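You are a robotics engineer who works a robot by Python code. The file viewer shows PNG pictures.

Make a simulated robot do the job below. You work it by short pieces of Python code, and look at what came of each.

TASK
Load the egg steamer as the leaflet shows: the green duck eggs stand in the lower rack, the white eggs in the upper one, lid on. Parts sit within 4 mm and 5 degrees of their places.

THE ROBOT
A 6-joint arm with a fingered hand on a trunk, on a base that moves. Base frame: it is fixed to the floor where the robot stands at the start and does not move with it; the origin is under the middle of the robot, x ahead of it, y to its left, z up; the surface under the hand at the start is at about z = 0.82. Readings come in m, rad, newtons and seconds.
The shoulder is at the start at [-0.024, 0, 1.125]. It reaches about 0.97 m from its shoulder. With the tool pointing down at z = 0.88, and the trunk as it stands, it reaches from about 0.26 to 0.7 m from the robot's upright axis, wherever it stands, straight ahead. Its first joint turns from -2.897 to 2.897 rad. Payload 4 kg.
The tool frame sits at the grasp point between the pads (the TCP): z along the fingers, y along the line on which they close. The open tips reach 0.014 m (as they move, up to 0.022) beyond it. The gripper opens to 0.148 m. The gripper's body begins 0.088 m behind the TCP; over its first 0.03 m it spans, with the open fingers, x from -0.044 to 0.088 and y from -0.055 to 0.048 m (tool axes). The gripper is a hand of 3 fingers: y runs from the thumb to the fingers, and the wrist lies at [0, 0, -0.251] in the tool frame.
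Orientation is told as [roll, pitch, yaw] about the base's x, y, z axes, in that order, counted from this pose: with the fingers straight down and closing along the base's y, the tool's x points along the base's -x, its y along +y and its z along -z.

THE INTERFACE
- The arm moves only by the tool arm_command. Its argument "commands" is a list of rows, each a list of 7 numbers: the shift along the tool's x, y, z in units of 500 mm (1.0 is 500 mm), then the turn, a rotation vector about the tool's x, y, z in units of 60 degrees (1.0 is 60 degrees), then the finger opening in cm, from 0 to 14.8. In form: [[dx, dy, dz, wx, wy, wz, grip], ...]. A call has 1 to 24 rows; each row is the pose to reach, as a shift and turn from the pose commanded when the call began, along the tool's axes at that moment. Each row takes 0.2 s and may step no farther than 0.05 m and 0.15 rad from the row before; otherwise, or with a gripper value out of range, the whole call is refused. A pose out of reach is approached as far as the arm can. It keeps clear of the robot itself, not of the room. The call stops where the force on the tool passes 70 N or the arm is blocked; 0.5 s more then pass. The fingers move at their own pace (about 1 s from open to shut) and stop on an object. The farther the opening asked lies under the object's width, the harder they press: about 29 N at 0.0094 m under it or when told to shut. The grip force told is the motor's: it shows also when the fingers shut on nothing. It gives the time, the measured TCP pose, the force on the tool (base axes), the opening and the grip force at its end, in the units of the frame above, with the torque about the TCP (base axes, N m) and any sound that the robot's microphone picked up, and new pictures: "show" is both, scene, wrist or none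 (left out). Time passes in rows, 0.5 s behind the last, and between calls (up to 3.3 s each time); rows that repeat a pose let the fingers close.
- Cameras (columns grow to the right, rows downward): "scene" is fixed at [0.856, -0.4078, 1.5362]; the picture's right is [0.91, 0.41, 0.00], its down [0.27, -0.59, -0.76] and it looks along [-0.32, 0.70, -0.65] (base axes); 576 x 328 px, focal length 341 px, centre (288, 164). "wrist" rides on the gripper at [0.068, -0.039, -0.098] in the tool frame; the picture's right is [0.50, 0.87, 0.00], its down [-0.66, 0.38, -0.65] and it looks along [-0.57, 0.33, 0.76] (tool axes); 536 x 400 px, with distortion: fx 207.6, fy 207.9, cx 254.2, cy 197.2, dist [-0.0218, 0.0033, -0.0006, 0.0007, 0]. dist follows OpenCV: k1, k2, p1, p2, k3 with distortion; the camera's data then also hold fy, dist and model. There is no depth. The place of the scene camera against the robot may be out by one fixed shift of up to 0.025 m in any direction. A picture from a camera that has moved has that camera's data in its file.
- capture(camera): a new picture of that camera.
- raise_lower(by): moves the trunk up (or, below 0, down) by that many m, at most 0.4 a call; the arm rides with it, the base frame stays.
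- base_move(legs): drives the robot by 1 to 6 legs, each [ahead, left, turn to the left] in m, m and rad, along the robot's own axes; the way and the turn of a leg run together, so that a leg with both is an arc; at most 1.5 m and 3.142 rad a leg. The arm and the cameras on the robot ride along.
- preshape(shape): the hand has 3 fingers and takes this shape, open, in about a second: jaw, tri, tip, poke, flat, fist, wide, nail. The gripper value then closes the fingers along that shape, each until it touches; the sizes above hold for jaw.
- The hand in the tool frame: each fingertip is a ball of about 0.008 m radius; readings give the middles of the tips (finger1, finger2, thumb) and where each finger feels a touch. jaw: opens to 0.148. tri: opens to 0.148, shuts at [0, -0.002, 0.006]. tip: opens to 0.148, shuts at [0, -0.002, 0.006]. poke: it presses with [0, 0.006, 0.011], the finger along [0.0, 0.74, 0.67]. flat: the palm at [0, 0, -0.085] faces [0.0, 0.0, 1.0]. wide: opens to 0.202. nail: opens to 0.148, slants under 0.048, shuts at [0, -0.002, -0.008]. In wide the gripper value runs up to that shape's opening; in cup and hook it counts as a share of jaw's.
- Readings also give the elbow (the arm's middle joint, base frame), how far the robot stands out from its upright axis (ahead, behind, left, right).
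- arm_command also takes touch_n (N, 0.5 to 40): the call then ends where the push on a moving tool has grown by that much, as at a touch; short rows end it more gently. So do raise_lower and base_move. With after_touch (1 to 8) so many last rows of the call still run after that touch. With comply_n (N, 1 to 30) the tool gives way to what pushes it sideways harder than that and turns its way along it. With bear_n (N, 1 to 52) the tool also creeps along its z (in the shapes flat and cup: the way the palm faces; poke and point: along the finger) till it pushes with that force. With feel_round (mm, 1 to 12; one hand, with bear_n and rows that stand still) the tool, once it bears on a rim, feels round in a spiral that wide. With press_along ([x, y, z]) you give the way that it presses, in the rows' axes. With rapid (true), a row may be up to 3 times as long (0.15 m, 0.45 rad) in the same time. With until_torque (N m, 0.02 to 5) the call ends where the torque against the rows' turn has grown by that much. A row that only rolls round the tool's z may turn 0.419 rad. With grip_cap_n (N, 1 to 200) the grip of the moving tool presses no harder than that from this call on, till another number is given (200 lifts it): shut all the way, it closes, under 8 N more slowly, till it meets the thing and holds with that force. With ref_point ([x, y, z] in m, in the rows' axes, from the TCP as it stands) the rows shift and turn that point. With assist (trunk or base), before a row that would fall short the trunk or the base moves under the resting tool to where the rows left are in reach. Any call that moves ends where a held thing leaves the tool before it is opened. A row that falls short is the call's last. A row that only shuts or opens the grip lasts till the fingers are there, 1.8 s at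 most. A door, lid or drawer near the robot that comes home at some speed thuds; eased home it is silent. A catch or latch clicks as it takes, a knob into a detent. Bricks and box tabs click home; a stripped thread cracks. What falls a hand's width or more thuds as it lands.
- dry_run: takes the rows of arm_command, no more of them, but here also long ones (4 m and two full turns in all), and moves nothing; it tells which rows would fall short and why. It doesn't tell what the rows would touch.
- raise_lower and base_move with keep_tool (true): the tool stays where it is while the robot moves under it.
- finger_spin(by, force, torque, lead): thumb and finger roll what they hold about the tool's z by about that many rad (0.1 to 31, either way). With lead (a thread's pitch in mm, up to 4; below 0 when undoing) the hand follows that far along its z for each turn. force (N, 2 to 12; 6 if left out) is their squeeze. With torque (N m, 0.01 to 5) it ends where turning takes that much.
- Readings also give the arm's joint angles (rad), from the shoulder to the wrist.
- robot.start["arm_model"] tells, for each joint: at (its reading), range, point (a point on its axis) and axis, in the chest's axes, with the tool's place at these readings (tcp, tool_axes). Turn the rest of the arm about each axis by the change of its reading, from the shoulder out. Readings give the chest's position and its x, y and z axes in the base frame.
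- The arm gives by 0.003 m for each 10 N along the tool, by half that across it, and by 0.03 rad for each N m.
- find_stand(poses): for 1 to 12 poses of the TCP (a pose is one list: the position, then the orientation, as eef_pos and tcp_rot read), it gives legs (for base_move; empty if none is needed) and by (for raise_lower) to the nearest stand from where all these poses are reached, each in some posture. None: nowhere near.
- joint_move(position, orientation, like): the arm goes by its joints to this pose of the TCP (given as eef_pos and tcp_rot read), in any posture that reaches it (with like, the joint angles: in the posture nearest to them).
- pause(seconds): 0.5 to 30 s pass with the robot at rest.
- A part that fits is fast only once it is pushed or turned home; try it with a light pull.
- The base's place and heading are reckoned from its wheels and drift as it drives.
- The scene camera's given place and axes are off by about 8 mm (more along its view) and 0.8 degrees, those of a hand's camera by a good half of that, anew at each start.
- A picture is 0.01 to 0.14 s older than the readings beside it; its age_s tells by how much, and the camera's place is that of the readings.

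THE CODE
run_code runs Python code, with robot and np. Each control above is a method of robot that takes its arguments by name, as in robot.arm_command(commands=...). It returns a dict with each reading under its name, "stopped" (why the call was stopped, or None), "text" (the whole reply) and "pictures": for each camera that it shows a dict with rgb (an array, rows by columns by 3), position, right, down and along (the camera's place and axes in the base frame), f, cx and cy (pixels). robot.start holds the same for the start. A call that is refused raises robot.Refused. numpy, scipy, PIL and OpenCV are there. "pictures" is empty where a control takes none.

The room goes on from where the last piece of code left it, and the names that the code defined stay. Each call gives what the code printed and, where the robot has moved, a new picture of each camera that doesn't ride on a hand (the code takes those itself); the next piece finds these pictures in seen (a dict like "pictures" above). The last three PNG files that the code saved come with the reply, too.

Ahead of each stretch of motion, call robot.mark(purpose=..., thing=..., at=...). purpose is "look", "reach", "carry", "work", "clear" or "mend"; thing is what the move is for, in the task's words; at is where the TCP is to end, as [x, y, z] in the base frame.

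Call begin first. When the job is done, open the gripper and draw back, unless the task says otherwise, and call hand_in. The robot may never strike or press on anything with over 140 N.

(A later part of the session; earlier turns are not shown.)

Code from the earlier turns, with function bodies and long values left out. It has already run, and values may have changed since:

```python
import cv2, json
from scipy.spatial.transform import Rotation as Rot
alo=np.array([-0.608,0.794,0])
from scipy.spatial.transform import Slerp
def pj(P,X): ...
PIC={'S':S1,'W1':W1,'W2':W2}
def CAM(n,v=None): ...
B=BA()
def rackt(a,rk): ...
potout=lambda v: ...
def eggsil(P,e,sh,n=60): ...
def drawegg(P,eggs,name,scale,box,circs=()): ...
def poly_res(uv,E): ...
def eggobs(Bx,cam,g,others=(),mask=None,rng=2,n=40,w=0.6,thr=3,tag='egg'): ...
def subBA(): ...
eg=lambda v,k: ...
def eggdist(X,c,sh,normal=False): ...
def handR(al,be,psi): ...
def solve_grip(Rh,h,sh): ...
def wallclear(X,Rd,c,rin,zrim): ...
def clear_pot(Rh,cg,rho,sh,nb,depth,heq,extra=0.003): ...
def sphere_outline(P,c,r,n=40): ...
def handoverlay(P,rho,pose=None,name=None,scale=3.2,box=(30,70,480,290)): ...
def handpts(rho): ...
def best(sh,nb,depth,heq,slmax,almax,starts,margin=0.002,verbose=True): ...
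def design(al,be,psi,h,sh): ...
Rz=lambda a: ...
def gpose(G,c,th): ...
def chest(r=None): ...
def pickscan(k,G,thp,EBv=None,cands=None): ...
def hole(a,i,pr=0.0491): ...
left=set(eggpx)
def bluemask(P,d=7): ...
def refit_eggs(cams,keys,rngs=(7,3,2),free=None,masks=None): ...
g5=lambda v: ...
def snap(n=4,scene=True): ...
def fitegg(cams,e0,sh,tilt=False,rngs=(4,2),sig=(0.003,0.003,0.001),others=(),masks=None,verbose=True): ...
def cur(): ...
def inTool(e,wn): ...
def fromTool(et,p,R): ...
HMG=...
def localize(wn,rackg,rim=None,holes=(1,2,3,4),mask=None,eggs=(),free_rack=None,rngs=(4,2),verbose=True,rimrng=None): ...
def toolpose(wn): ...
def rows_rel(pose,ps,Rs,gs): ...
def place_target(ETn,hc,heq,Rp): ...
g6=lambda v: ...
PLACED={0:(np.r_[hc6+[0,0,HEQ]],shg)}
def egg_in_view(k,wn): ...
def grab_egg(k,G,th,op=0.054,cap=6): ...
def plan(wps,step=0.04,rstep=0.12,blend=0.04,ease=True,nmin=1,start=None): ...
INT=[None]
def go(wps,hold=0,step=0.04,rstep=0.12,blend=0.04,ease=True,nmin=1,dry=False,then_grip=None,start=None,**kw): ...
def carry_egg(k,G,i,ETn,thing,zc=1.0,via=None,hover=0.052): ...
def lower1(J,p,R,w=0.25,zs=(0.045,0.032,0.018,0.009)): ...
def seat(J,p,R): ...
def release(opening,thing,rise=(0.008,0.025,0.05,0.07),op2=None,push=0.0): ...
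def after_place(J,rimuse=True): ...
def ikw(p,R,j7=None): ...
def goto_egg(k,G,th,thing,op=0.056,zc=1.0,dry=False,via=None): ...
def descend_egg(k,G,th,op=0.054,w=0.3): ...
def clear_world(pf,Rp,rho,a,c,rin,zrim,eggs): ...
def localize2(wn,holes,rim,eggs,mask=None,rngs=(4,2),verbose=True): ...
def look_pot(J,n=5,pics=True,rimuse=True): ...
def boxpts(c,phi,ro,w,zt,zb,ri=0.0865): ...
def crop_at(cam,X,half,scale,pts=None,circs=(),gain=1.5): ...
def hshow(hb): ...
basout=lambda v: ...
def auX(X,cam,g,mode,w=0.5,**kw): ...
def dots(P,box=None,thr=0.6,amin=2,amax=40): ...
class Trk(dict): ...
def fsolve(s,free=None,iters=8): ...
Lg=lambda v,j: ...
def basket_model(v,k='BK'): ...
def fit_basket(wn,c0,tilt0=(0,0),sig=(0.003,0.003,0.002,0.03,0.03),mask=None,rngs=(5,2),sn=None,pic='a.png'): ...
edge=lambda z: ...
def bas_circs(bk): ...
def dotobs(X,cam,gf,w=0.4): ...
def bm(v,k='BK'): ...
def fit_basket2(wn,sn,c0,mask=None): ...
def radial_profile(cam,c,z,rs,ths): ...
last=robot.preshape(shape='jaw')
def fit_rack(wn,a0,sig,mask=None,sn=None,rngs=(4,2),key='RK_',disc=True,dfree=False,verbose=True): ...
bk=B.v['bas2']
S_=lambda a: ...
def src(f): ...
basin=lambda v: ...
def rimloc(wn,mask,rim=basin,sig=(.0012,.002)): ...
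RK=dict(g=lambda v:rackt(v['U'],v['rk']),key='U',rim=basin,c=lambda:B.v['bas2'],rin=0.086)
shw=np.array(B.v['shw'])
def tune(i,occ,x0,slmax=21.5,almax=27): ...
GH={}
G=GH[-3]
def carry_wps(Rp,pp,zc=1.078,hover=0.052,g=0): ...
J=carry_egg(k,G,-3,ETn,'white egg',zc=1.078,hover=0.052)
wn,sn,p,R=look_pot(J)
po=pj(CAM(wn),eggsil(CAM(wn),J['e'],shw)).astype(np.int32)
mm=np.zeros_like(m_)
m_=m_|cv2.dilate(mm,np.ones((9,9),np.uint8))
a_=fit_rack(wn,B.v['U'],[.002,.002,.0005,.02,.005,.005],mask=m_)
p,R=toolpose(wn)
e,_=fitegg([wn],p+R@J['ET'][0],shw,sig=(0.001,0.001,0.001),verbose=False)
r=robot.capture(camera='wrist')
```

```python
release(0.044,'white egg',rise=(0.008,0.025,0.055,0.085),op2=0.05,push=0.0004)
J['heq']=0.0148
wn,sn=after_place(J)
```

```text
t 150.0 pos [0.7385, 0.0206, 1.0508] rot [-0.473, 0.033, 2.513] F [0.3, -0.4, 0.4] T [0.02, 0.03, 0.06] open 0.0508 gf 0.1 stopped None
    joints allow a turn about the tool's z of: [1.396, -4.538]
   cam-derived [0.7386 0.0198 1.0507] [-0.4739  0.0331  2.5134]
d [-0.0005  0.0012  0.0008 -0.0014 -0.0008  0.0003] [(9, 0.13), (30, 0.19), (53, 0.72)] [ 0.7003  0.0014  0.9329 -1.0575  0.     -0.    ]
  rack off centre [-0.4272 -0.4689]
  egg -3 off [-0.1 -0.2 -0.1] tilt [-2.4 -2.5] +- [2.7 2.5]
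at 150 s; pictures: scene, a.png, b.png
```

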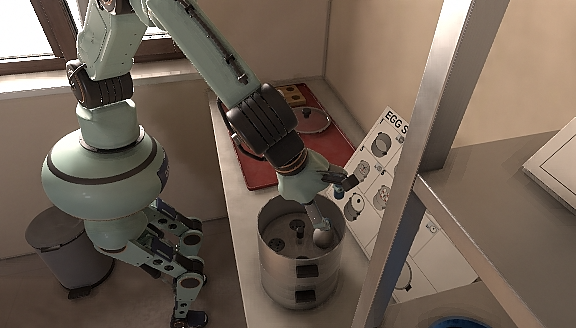

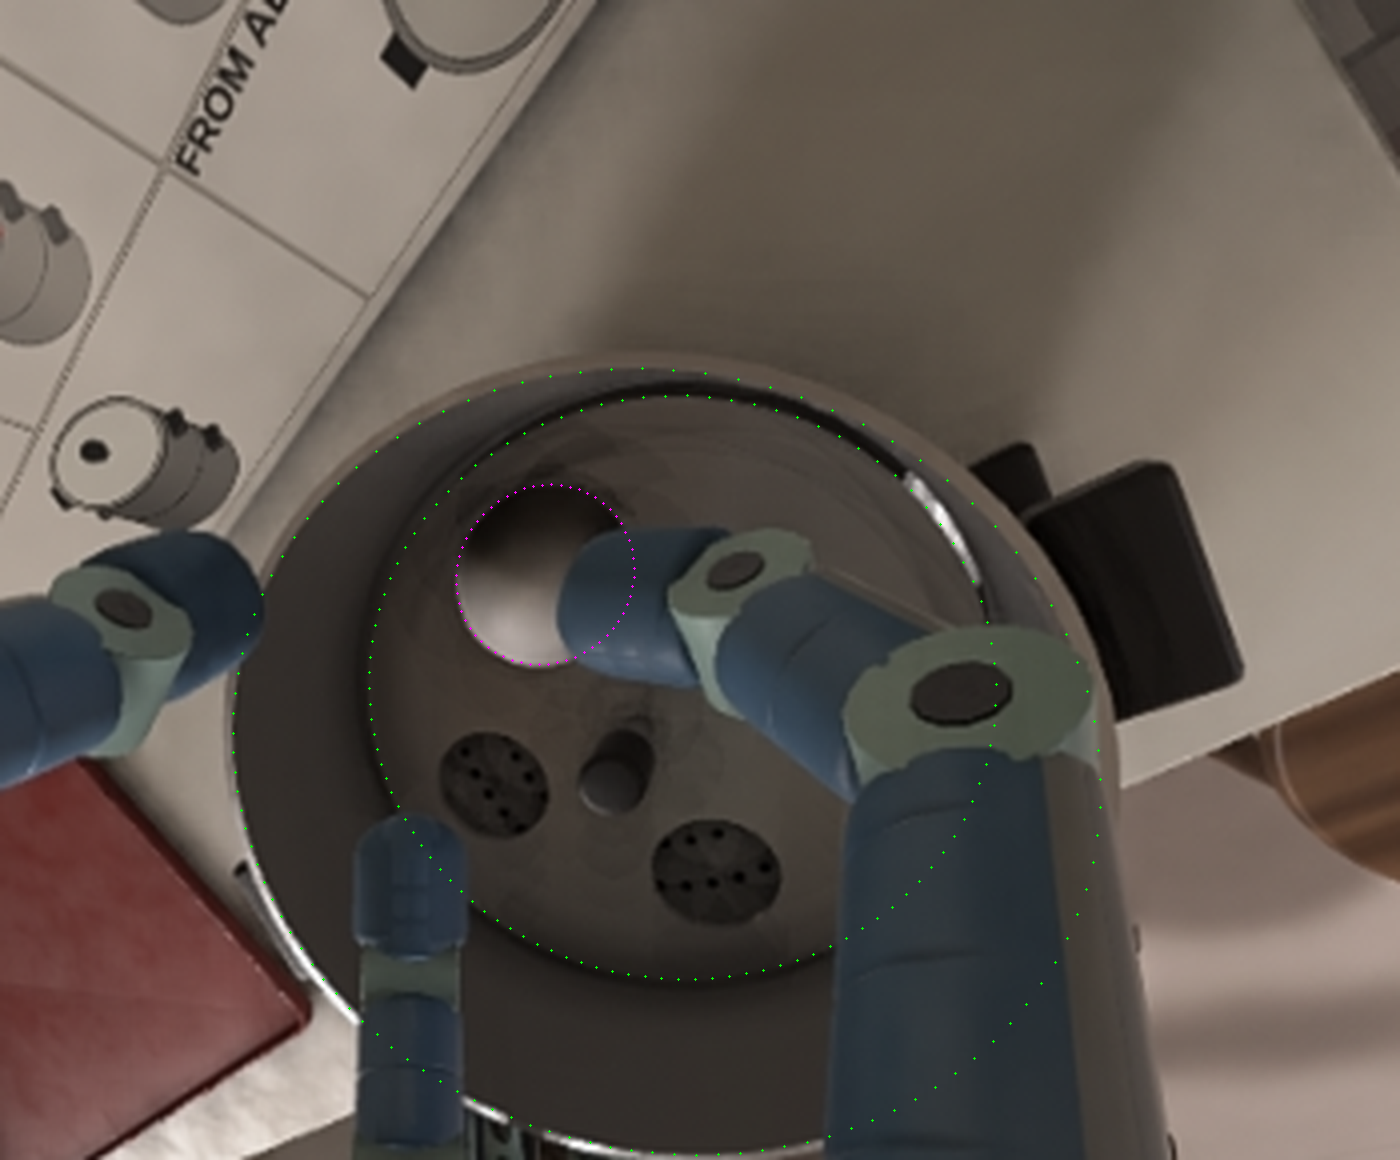

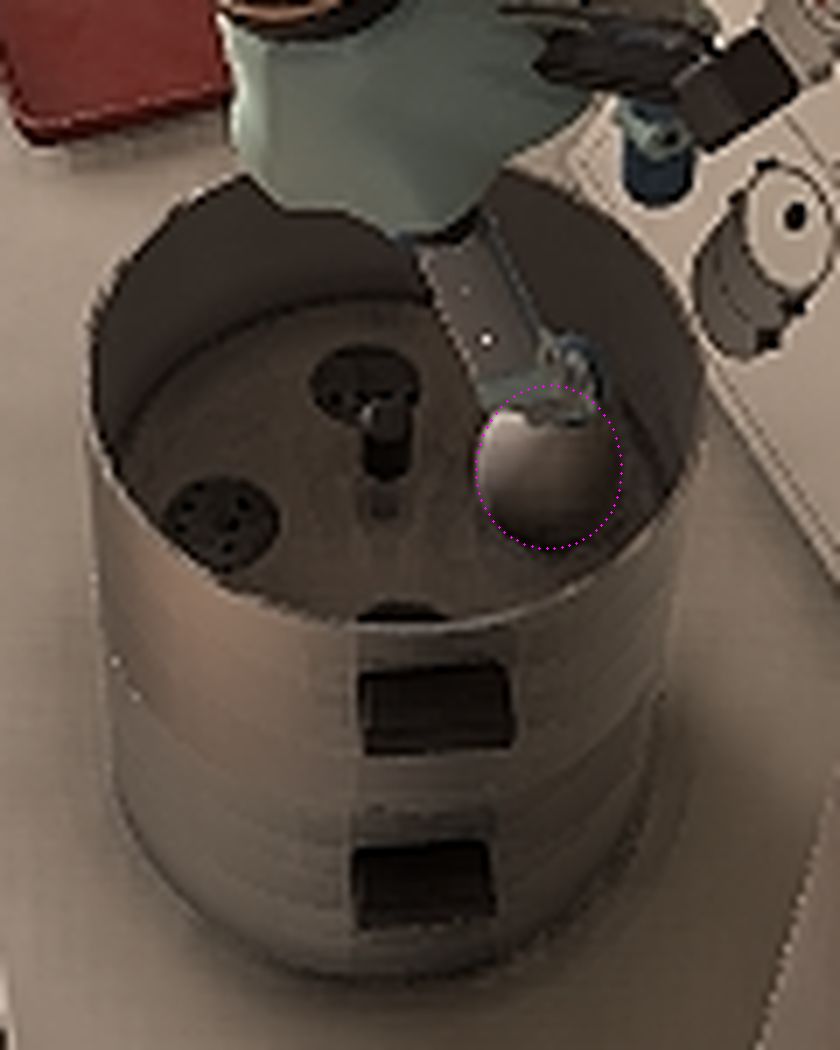

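```python
def goto_egg(k,G,th,thing,op=0.053,zc=1.065,dry=False):
    pg,Rg=gpose(G,eg(B.v,k)[0],th)
    p,R=cur(); d=np.array([pg[0]-p[0],pg[1]-p[1],0]); L=np.linalg.norm(d); d/=L
    # turn about the vertical the long or short way as the joints need; blend the lean on the way
    sl=Slerp([0,1],Rot.from_matrix([R,Rg]))
    wps=[(np.array([p[0],p[1],max(zc,p[2]+0.01)])+d*0.07,sl(0.07/L).as_matrix(),op),(np.array([p[0],p[1],zc])+d*0.17,sl(0.17/L).as_matrix(),op),(np.array([pg[0],pg[1],0.975])-d*0.04,sl(0.97).as_matrix(),op),(pg+[0,0,0.047],Rg,op)]
    print('turn',np.degrees(Rot.from_matrix(Rg@R.T).as_rotvec()),ikw(pg,Rg)[0].round(2))
    if dry:
        ps,Rs,gs=plan(wps,0.049,0.148,0.05); q=np.array(last['joint angles'])
        for p_,R_ in zip(ps,Rs):
            P_,Rd_,_=handpts(0.034); X=P_@R_.T+p_; q,e=ikw(p_,R_,q[6])
            print(p_.round(3),q.round(2),'rim',round(wallclear(X,Rd_,B.v['bas2'],0.0,1.002)[np.hypot(X[:,0]-bk[0],X[:,1]-bk[1])<0.125].min(initial=9),3),'wall',round(0.52-max((X@alo+Rd_).max(),(p_-0.251*R_[:,2])@alo+0.07),3),'leaf',round(leafclear(X,Rd_),3))
    ok=go(wps,step=0.049,rstep=0.148,blend=0.05,dry=True)
    if dry: return
    assert ok
    robot.mark(purpose='reach',thing=thing,at=[float(x) for x in pg])
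    go(wps,step=0.049,rstep=0.148,blend=0.05); print(last['joint angles'])
LP=np.array([B.v['lBL']*(1-s)+B.v['lTL']*s+t*np.array([0.67,-0.74,0]) for s in np.linspace(0,1,20) for t in np.linspace(0,0.3,20)])
def leafclear(X,Rd): return (np.linalg.norm(X[:,None]-LP[None],axis=2).min(1)-Rd).min()
k='b1w'; G=GH[-2]; thk=np.radians(-164)
_=pickscan(k,G,0,B.v,[thk])
goto_egg(k,G,thk,'white egg',dry=True)
```

```text
th -164 clear 12.7 wall 0.056 q [-0.63  0.83  0.    1.43  0.26  1.14  0.36] err 0.0 elbow hi 1.4
turn [  3.898   -5.0464 168.6165] [-0.63  0.83  0.    1.43  0.26  1.14  0.36]
[0.727 0.033 1.054] [0.97 0.57 0.   1.39 0.66 1.05 1.48] rim 0.03 wall 0.895 leaf 0.185
[0.706 0.054 1.06 ] [0.95 0.53 0.   1.44 0.67 1.08 1.39] rim 0.035 wall 0.872 leaf 0.19
[0.681 0.082 1.064] [0.93 0.48 0.   1.52 0.67 1.11 1.27] rim 0.039 wall 0.838 leaf 0.194
[0.652 0.113 1.065] [0.89 0.43 0.   1.6  0.67 1.13 1.16] rim 0.042 wall 0.792 leaf 0.198
[0.625 0.142 1.063] [0.84 0.39 0.   1.66 0.66 1.15 1.06] rim 0.048 wall 0.75 leaf 0.198
[0.599 0.17  1.06 ] [0.79 0.36 0.   1.73 0.65 1.15 0.96] rim 9.0 wall 0.708 leaf 0.193
[0.572 0.199 1.054] [0.73 0.33 0.   1.78 0.63 1.16 0.88] rim 9.0 wall 0.668 leaf 0.187
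[0.546 0.227 1.048] [0.67 0.3  0.   1.83 0.62 1.16 0.8 ] rim 9.0 wall 0.628 leaf 0.183
[0.52  0.255 1.043] [0.59 0.28 0.   1.87 0.6  1.15 0.73] rim 9.0 wall 0.589 leaf 0.184
[0.494 0.283 1.037] [0.51 0.27 0.   1.91 0.58 1.15 0.67] rim 9.0 wall 0.551 leaf 0.193
[0.468 0.311 1.031] [0.42 0.26 0.   1.93 0.56 1.14 0.63] rim 9.0 wall 0.513 leaf 0.207
[0.442 0.339 1.026] [0.33 0.26 0.   1.95 0.54 1.13 0.59] rim 9.0 wall 0.476 leaf 0.23
[0.416 0.367 1.02 ] [0.23 0.26 0.   1.96 0.51 1.12 0.55] rim 9.0 wall 0.44 leaf 0.258
[0.389 0.396 1.014] [0.12 0.28 0.   1.95 0.49 1.12 0.53] rim 9.0 wall 0.401 leaf 0.277
[0.363 0.424 1.009] [0.01 0.3  0.   1.93 0.46 1.11 0.51] rim 9.0 wall 0.354 leaf 0.302
[0.337 0.452 1.003] [-0.09  0.33  0.    1.9   0.44  1.12  0.49] rim 9.0 wall 0.309 leaf 0.332
[0.311 0.48  0.998] [-0.2   0.37  0.    1.86  0.4   1.13  0.48] rim 9.0 wall 0.264 leaf 0.368
[0.285 0.508 0.992] [-0.3   0.41  0.    1.8   0.37  1.15  0.46] rim 9.0 wall 0.22 leaf 0.401
[0.259 0.536 0.986] [-0.4   0.47  0.    1.72  0.34  1.18  0.45] rim 9.0 wall 0.178 leaf 0.434
[0.231 0.566 0.98 ] [-0.49  0.54  0.    1.63  0.3   1.21  0.43] rim 9.0 wall 0.134 leaf 0.472
[0.205 0.594 0.964] [-0.58  0.62  0.    1.53  0.27  1.24  0.4 ] rim 9.0 wall 0.094 leaf 0.508
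[0.19  0.61  0.941] [-0.62  0.69  0.    1.47  0.26  1.23  0.39] rim 9.0 wall 0.071 leaf 0.528
[0.183 0.618 0.926] [-0.63  0.73  0.    1.44  0.25  1.22  0.39] rim 9.0 wall 0.06 leaf 0.538
[0.18  0.621 0.92 ] [-0.64  0.75  0.    1.43  0.25  1.22  0.38] rim 9.0 wall 0.056 leaf 0.541
24 every row is in reach
at 150 s; pictures: scene
```

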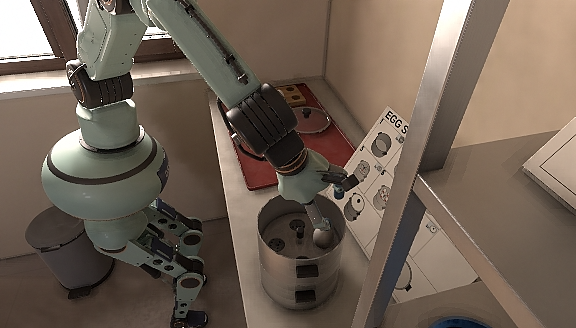

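```python
goto_egg(k,G,thk,'white egg')
wn,sn=snap(4); e=egg_in_view(k,wn)
drawegg(CAM(wn),[eg(B.v,j) for j in left],'a.png',2.5,None)
```

```text
turn [  3.898   -5.0464 168.6165] [-0.63  0.83  0.    1.43  0.26  1.14  0.36]
24 every row is in reach
t 155.2 pos [0.1822, 0.6234, 0.9211] rot [-0.46, 0.114, -0.83] F [0.5, 0.6, -0.3] T [0.0, 0.02, 0.01] open 0.0529 gf 0.0 stopped None
    joints allow a turn about the tool's z of: [2.618, -3.316]
   cam-derived [0.1812 0.6231 0.9206] [-0.4607  0.1131 -0.8291]
[-0.639, 0.752, 0.0, 1.421, 0.258, 1.223, 0.382]
egg [ 0.1739  0.6181  0.8547 -0.     -0.    ] +- [0.0001 0.0002 0.0005 0.0001 0.0001] [('W61', 48, 0.09)]
  vs model [-0.7106 -0.4384 -0.7628]
at 155 s; pictures: scene, a.png
```

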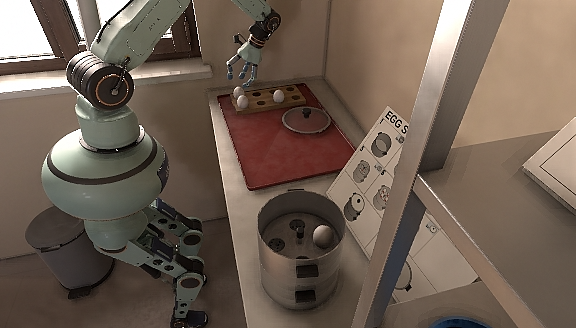

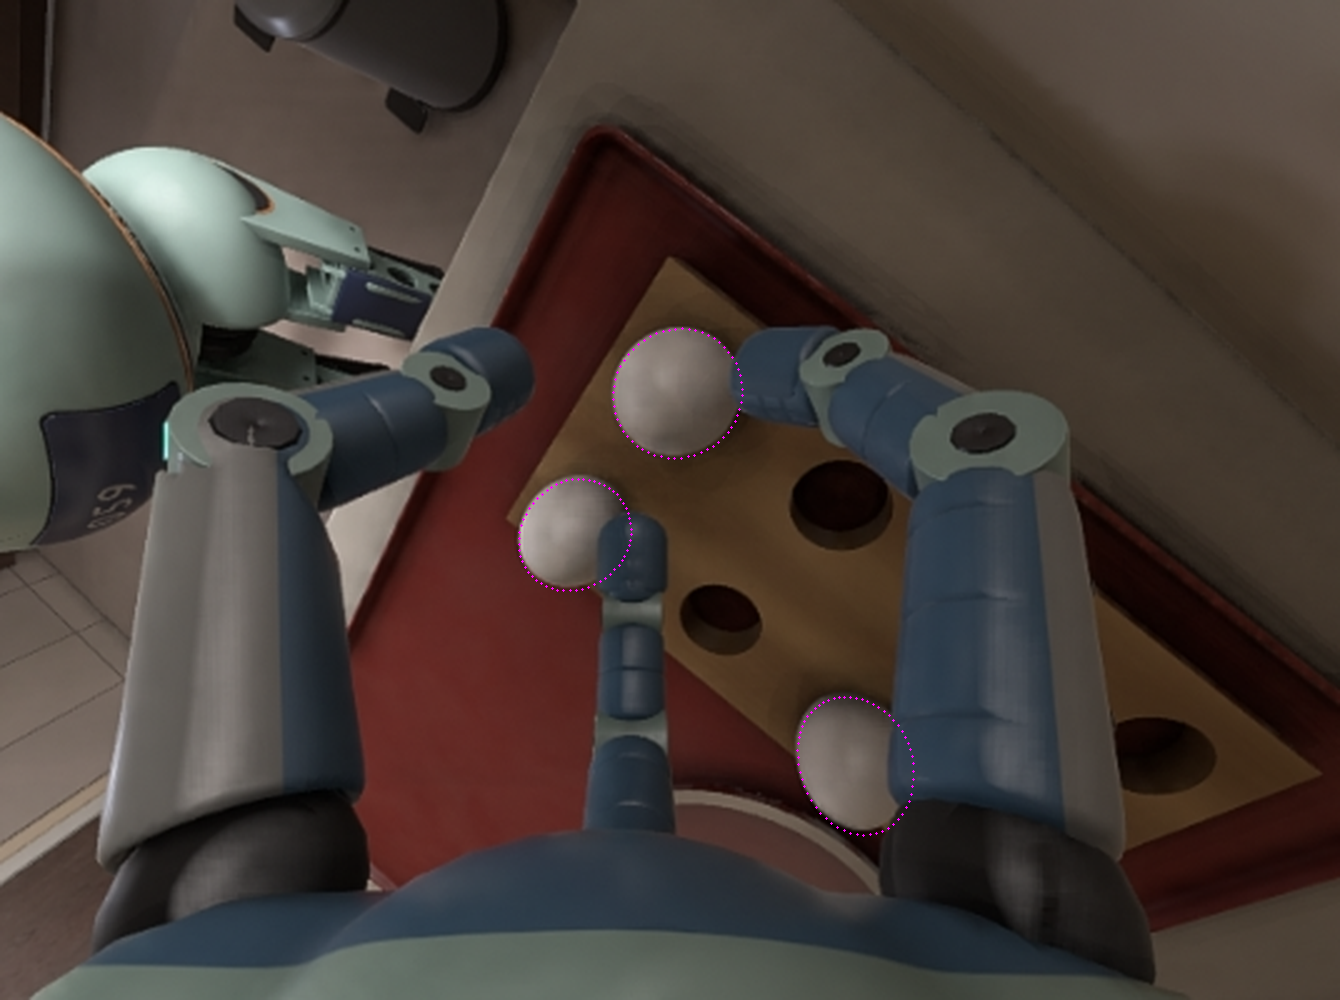

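```python
ETn=grab_egg(k,G,thk,op=0.053,cap=7.8)
```

```text
egg [ 0.1739  0.6181  0.8547 -0.     -0.    ] +- [0.0001 0.0002 0.0005 0.0001 0.0001] [('W62', 48, 0.09)]
  vs model [-0.7155 -0.4428 -0.7799]
  move [ -1.0144  -2.085  -48.0498] vs intended [0.299  1.6422 0.2699]
t 156.5 pos [0.1795, 0.621, 0.8744] rot [-0.457, 0.101, -0.82] F [-0.5, -0.3, 0.3] T [0.02, 0.05, 0.0] open 0.0529 gf 0.0 stopped None
    joints allow a turn about the tool's z of: [2.618, -3.316]
   cam-derived [0.1801 0.6207 0.8739] [-0.456   0.1009 -0.819 ]
egg [ 0.1753  0.619   0.853  -0.     -0.    ] +- [0.0001 0.0001 0.0003 0.0001 0.0001] [('W63', 58, 0.1)]
  to go [-0.2446  1.2153 -3.0658] rot err [-0.0698 -0.4504  0.3078]
t 158.0 pos [0.1787, 0.6224, 0.8723] rot [-0.456, 0.099, -0.817] F [0.4, 0.1, 0.5] T [-0.02, -0.02, 0.0] open 0.0377 gf 5.5 stopped None
    mean force: [0.28, -0.11, 0.18]
    touch: [[0.0164, 0.0086, 0.0071], [-0.0189, 0.011, 0.0082], [0.0005, -0.0207, 0.0055]]
    joints allow a turn about the tool's z of: [2.618, -3.316]
   cam-derived [0.1785 0.6223 0.8716] [-0.4559  0.0996 -0.819 ]
egg [ 0.1738  0.6183  0.8532 -0.     -0.    ] +- [0.0001 0.0002 0.0004 0.0001 0.0001] [('W64', 42, 0.15)]
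egg [ 0.1738  0.6183  0.8535 -0.0086 -0.0185] +- [0.0001 0.0002 0.0006 0.034  0.0295] [('W64', 41, 0.09)]
  in tool (array([-0.0016,  0.0023,  0.0184]), array([ 0.1001, -0.438 , -0.8934])) design [-0.0003  0.0027  0.0182] tilt [-0.4931 -1.0618]
at 158 s; pictures: scene, a.png, b.png
```

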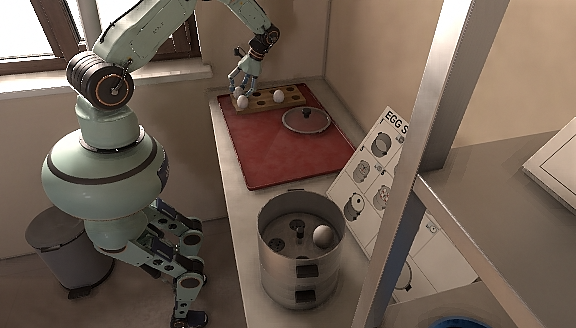

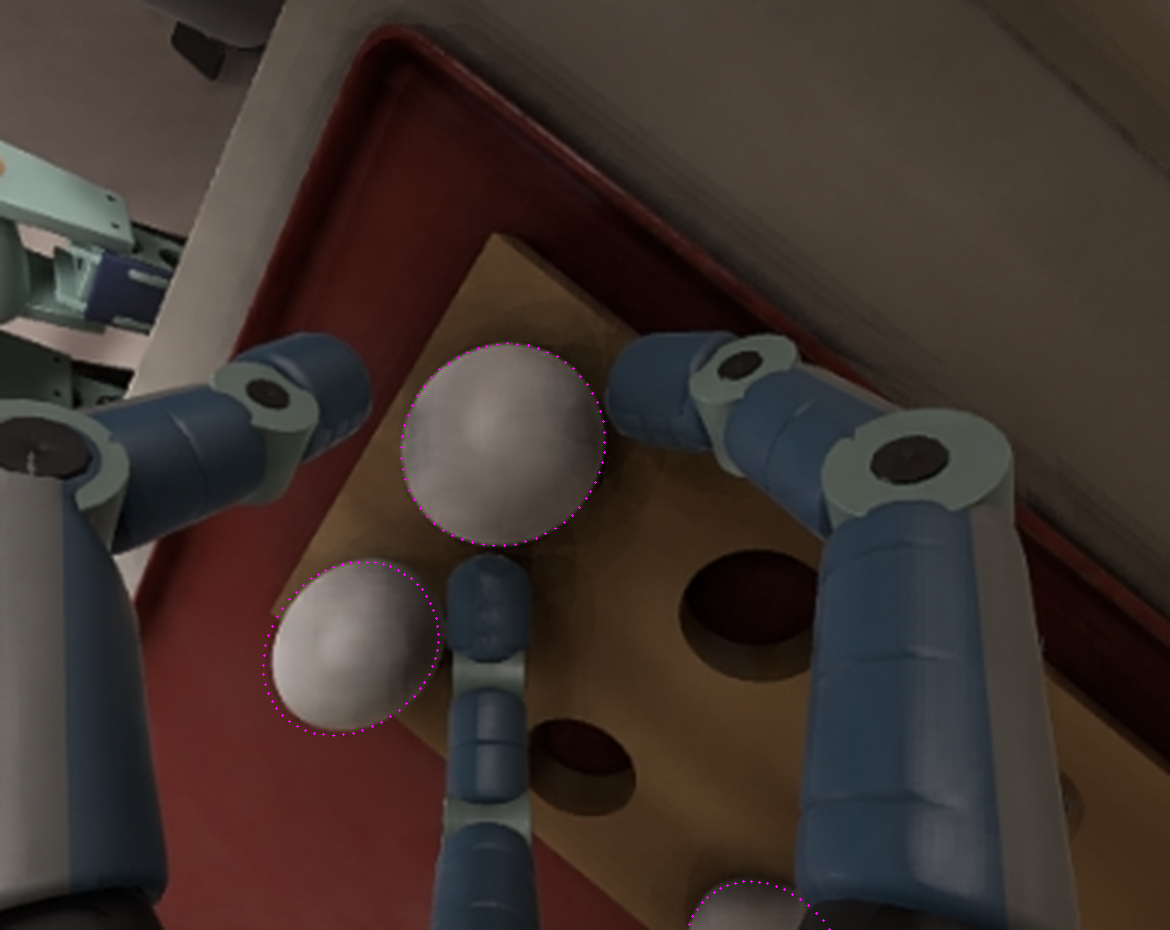

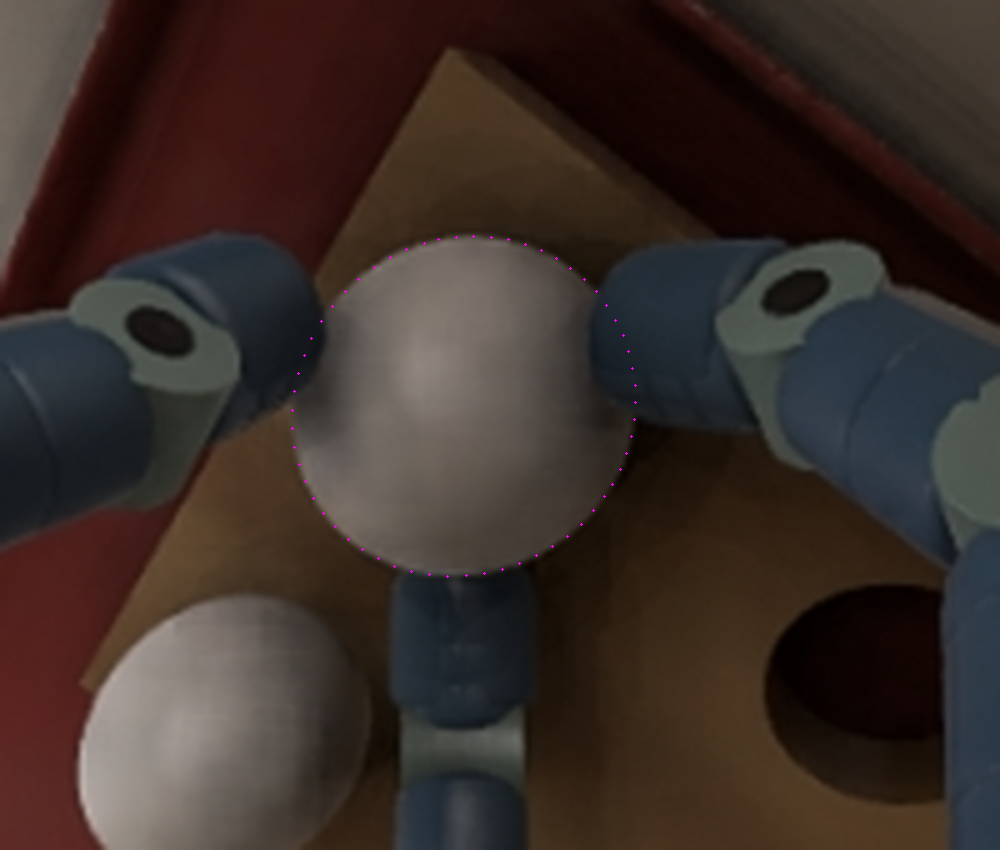

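```python
def carry_egg(k,G,i,ETn,thing,zc=1.078,hover=0.052):
    sh=eg(B.v,k)[1]; heq=0.0147; hc,thh=hole(B.v[RK['key']],i); Rp=Rz(thh)@G['Rl']
    pf=place_target(ETn,hc,heq,Rp); wps=carry_wps(Rp,pf,zc,hover)
    print('q place',ikw(pf,Rp)[0].round(2),[clear_world(pf,Rp,G['rho']+ex,B.v['U'],B.v['bas2'],0.086,1.0018,PLACED) for ex in (0,0.003)])
    ps,Rs,gs=plan(wps,0.0485,0.145,0.04); mn=[]
    for p_,R_ in zip(ps,Rs):
        P_,Rd_,_=handpts(G['rho']); X=np.r_[P_@R_.T+p_,[p_+R_@ETn[0]]]; Rd_=np.r_[Rd_,0.024]; r=np.hypot(X[:,0]-bk[0],X[:,1]-bk[1])
        mn.append([(np.hypot(r-0.0875,np.maximum(X[:,2]-1.002,0))-Rd_).min(),leafclear(X,Rd_),0.52-max((X@alo+Rd_).max(),(p_-0.251*R_[:,2])@alo+0.07)])
    print('min rim/leaf/wall',np.min(mn,0),np.array(mn)[-6:,0]); assert np.min(mn)>0.008
    assert go(wps,step=0.0485,rstep=0.145,blend=0.04,dry=True)
    robot.mark(purpose='carry',thing=thing,at=[float(x) for x in pf])
    go(wps,step=0.0485,rstep=0.145,blend=0.04); left.discard(k)
    return dict(sh=sh,heq=heq,hc=hc,Rp=Rp,pf=pf,ET=ETn,i=i)
J=carry_egg(k,G,-2,ETn,'white egg')
wn,sn,p,R=look_pot(J)
print('vs intended',(p-INT[0])*1000)
```

```text
q place [0.88 0.95 0.   0.92 0.34 1.6  0.24] [{'wall': 5.6, 'post': 2.0, 'n-3': 11.3}, {'wall': 3.0, 'post': 3.3, 'n-3': 11.1}]
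min rim/leaf/wall [0.0139 0.1825 0.0536] [0.0704 0.0396 0.0298 0.0184 0.0139 0.0146]
21 every row is in reach
t 162.6 pos [0.6827, 0.0404, 1.0127] rot [-0.47, 0.105, -2.164] F [0.1, -0.6, -1.0] T [-0.02, -0.03, 0.02] open 0.0365 gf 5.3 stopped None
    touch: [[0.0176, 0.0086, 0.0068], [-0.017, 0.0107, 0.0093], [0.0017, -0.0208, 0.0062]]
    joints allow a turn about the tool's z of: [2.618, -3.142]
   cam-derived [0.6826 0.0394 1.0127] [-0.4694  0.1042 -2.1649]
d [ 0.0004 -0.0005  0.0012  0.0003  0.0002 -0.0002] [(30, 0.23), (59, 0.63), (6, 0.22)]
  egg-hole [ 2.1658 -0.536  46.3278] slip [1.1287 1.5211 0.1966] axis [ 0.0088 -0.0102  0.9999]
vs intended [ 1.1859 -2.1189 -5.9242]
at 163 s; pictures: scene, a.png, b.png
```

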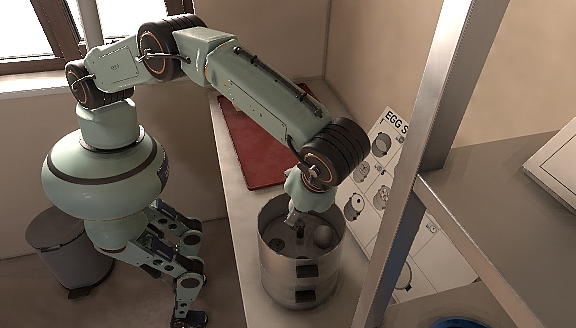

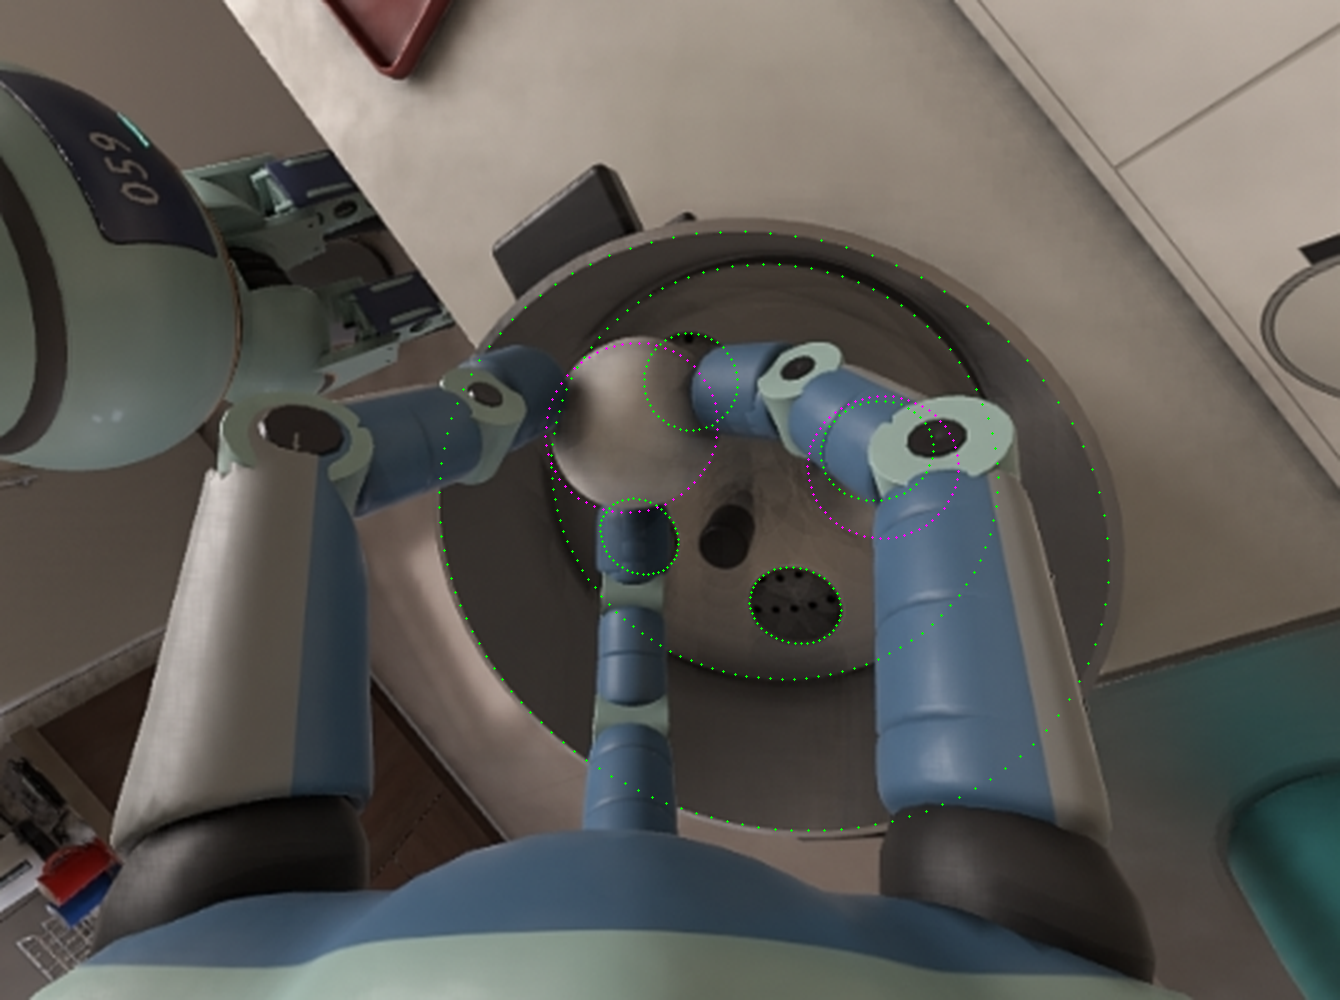

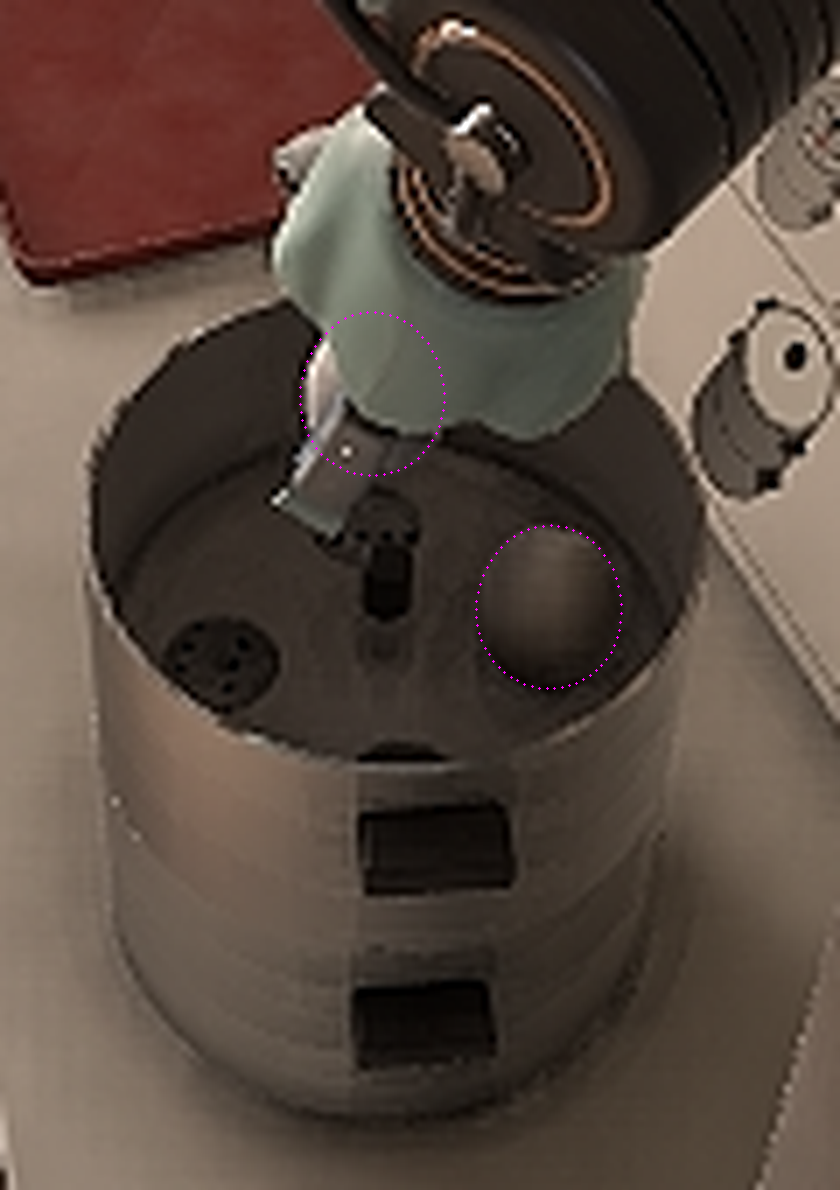

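```python
def refit(J,wn,G):
    p,R=toolpose(wn); e3,X=fitegg([wn],J['e'][:3],J['sh'],tilt=True,sig=(0.002,0.002,0.001))
    J['ET']=(R.T@(J['e'][:3]-p),J['ET'][1]); J['pf']=place_target(J['ET'],J['hc'],J['heq'],J['Rp'])
    print('ET',J['ET'][0],'tilt',np.degrees(e3[3:]),np.degrees(X.sd['e'][3:]),[clear_world(J['pf'],J['Rp'],G['rho']+ex,B.v['U'],B.v['bas2'],0.086,1.0018,PLACED) for ex in (0,0.003)])
refit(J,wn,G)
lower1(J,p,R,zs=(0.04,0.03,0.018,0.011,0.009))
wn,sn,p,R=look_pot(J)
print(clear_world(p,R,G['rho'],B.v['U'],B.v['bas2'],0.086,1.0018,PLACED))
```

```text
egg [0.6783 0.0437 0.9939 0.0437 0.0247] +- [0.0002 0.0001 0.0006 0.0335 0.0378] [('W65', 34, 0.15)]
ET [0.0003 0.0023 0.0184] tilt [2.5056 1.4154] [1.9193 2.1678] [{'wall': 6.0, 'post': 3.7, 'n-3': 10.6}, {'wall': 3.5, 'post': 4.8, 'n-3': 10.3}]
t 164.0 pos [0.68, 0.04, 0.9738] rot [-0.457, 0.109, -2.155] F [0.4, 0.8, -0.6] T [0.0, 0.0, 0.01] open 0.0365 gf 5.4 stopped None
    touch: [[0.0167, 0.01, 0.0066], [-0.0171, 0.0108, 0.0091], [0.0014, -0.0202, 0.0063]]
    joints allow a turn about the tool's z of: [2.618, -3.142]
   cam-derived [0.6803 0.0396 0.9735] [-0.4565  0.1088 -2.155 ]
d [-0.0008 -0.     -0.0001 -0.0004 -0.0006 -0.0004] [(30, 0.69), (11, 0.71), (41, 0.54), (10, 0.23)]
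  egg-hole [-0.2667  0.1537  8.4665] slip [-0.0064 -0.076  -0.0638] axis [-0.0038 -0.0066  1.    ]
{'wall': 5.6, 'post': 3.6, 'n-3': 15.5}
at 164 s; pictures: scene, a.png, b.png
```

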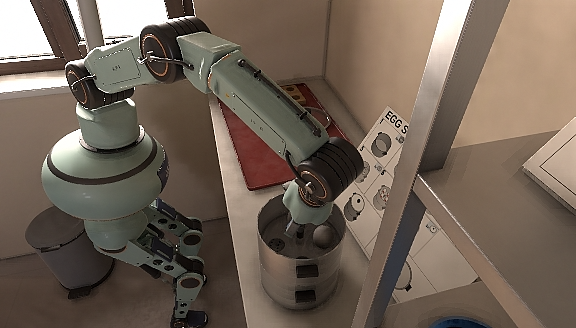

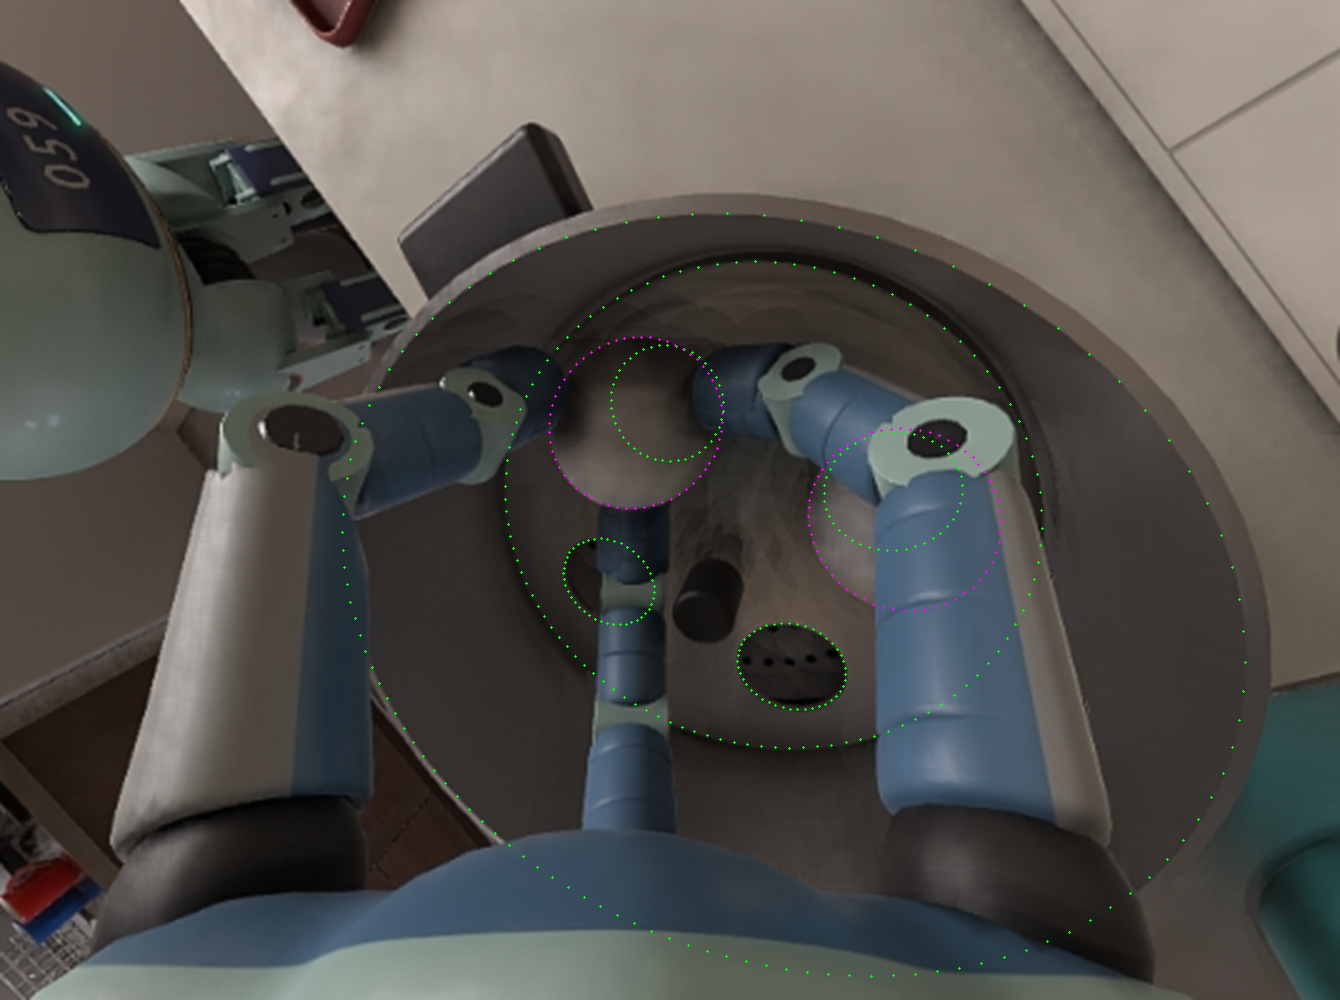

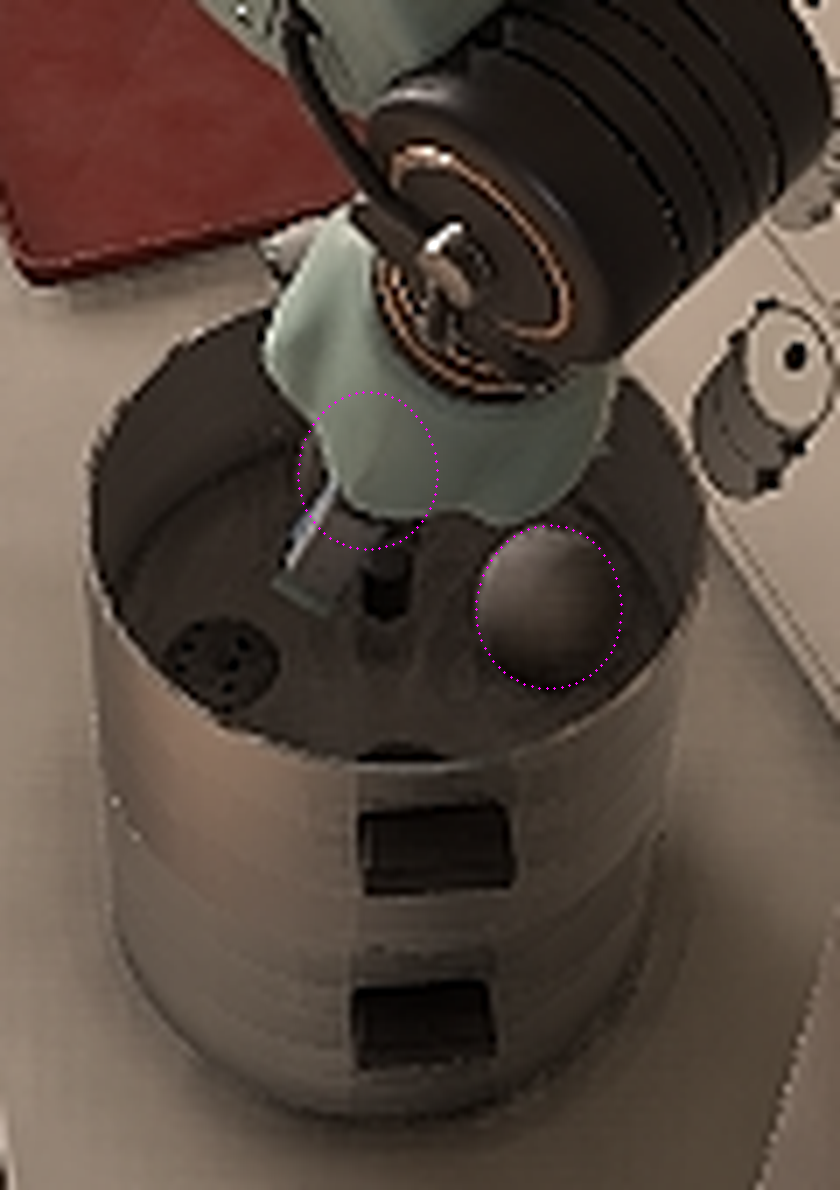

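```python
seat(J,p,R)
wn,sn,p,R=look_pot(J)
print(clear_world(p,R,G['rho']+0.003,B.v['U'],B.v['bas2'],0.086,1.0018,PLACED))
```

```text
t 165.6 pos [0.6804, 0.0393, 0.9662] rot [-0.457, 0.109, -2.164] F [1.4, -0.2, 0.9] T [0.0, 0.0, 0.02] open 0.0361 gf 6.0 stopped stopped in row 5: the force on the tool changed by as much as was asked; the commanded pose now lies on the row's line, as far along as the tool got
    touch: [[0.0173, 0.0102, 0.0075], [-0.0174, 0.0097, 0.009], [0.0012, -0.0204, 0.0056]]
    joints allow a turn about the tool's z of: [2.618, -3.142]
    stopped in row 5: the force on the tool changed by as much as was asked; the commanded pose now lies on the row's line, as far along as the tool got
   cam-derived [0.6805 0.0389 0.9661] [-0.4566  0.1078 -2.1634]
d [ 0.0002 -0.0009  0.0003  0.0002 -0.0006 -0.0004] [(30, 0.77), (12, 0.71), (39, 0.21), (11, 0.08)]
  egg-hole [0.2763 0.0033 0.4255] slip [-0.2716 -0.2079  0.0216] axis [-0.0026 -0.0057  1.    ]
{'wall': 3.6, 'post': 4.3, 'n-3': 10.5}
at 166 s; pictures: scene, a.png, b.png
```

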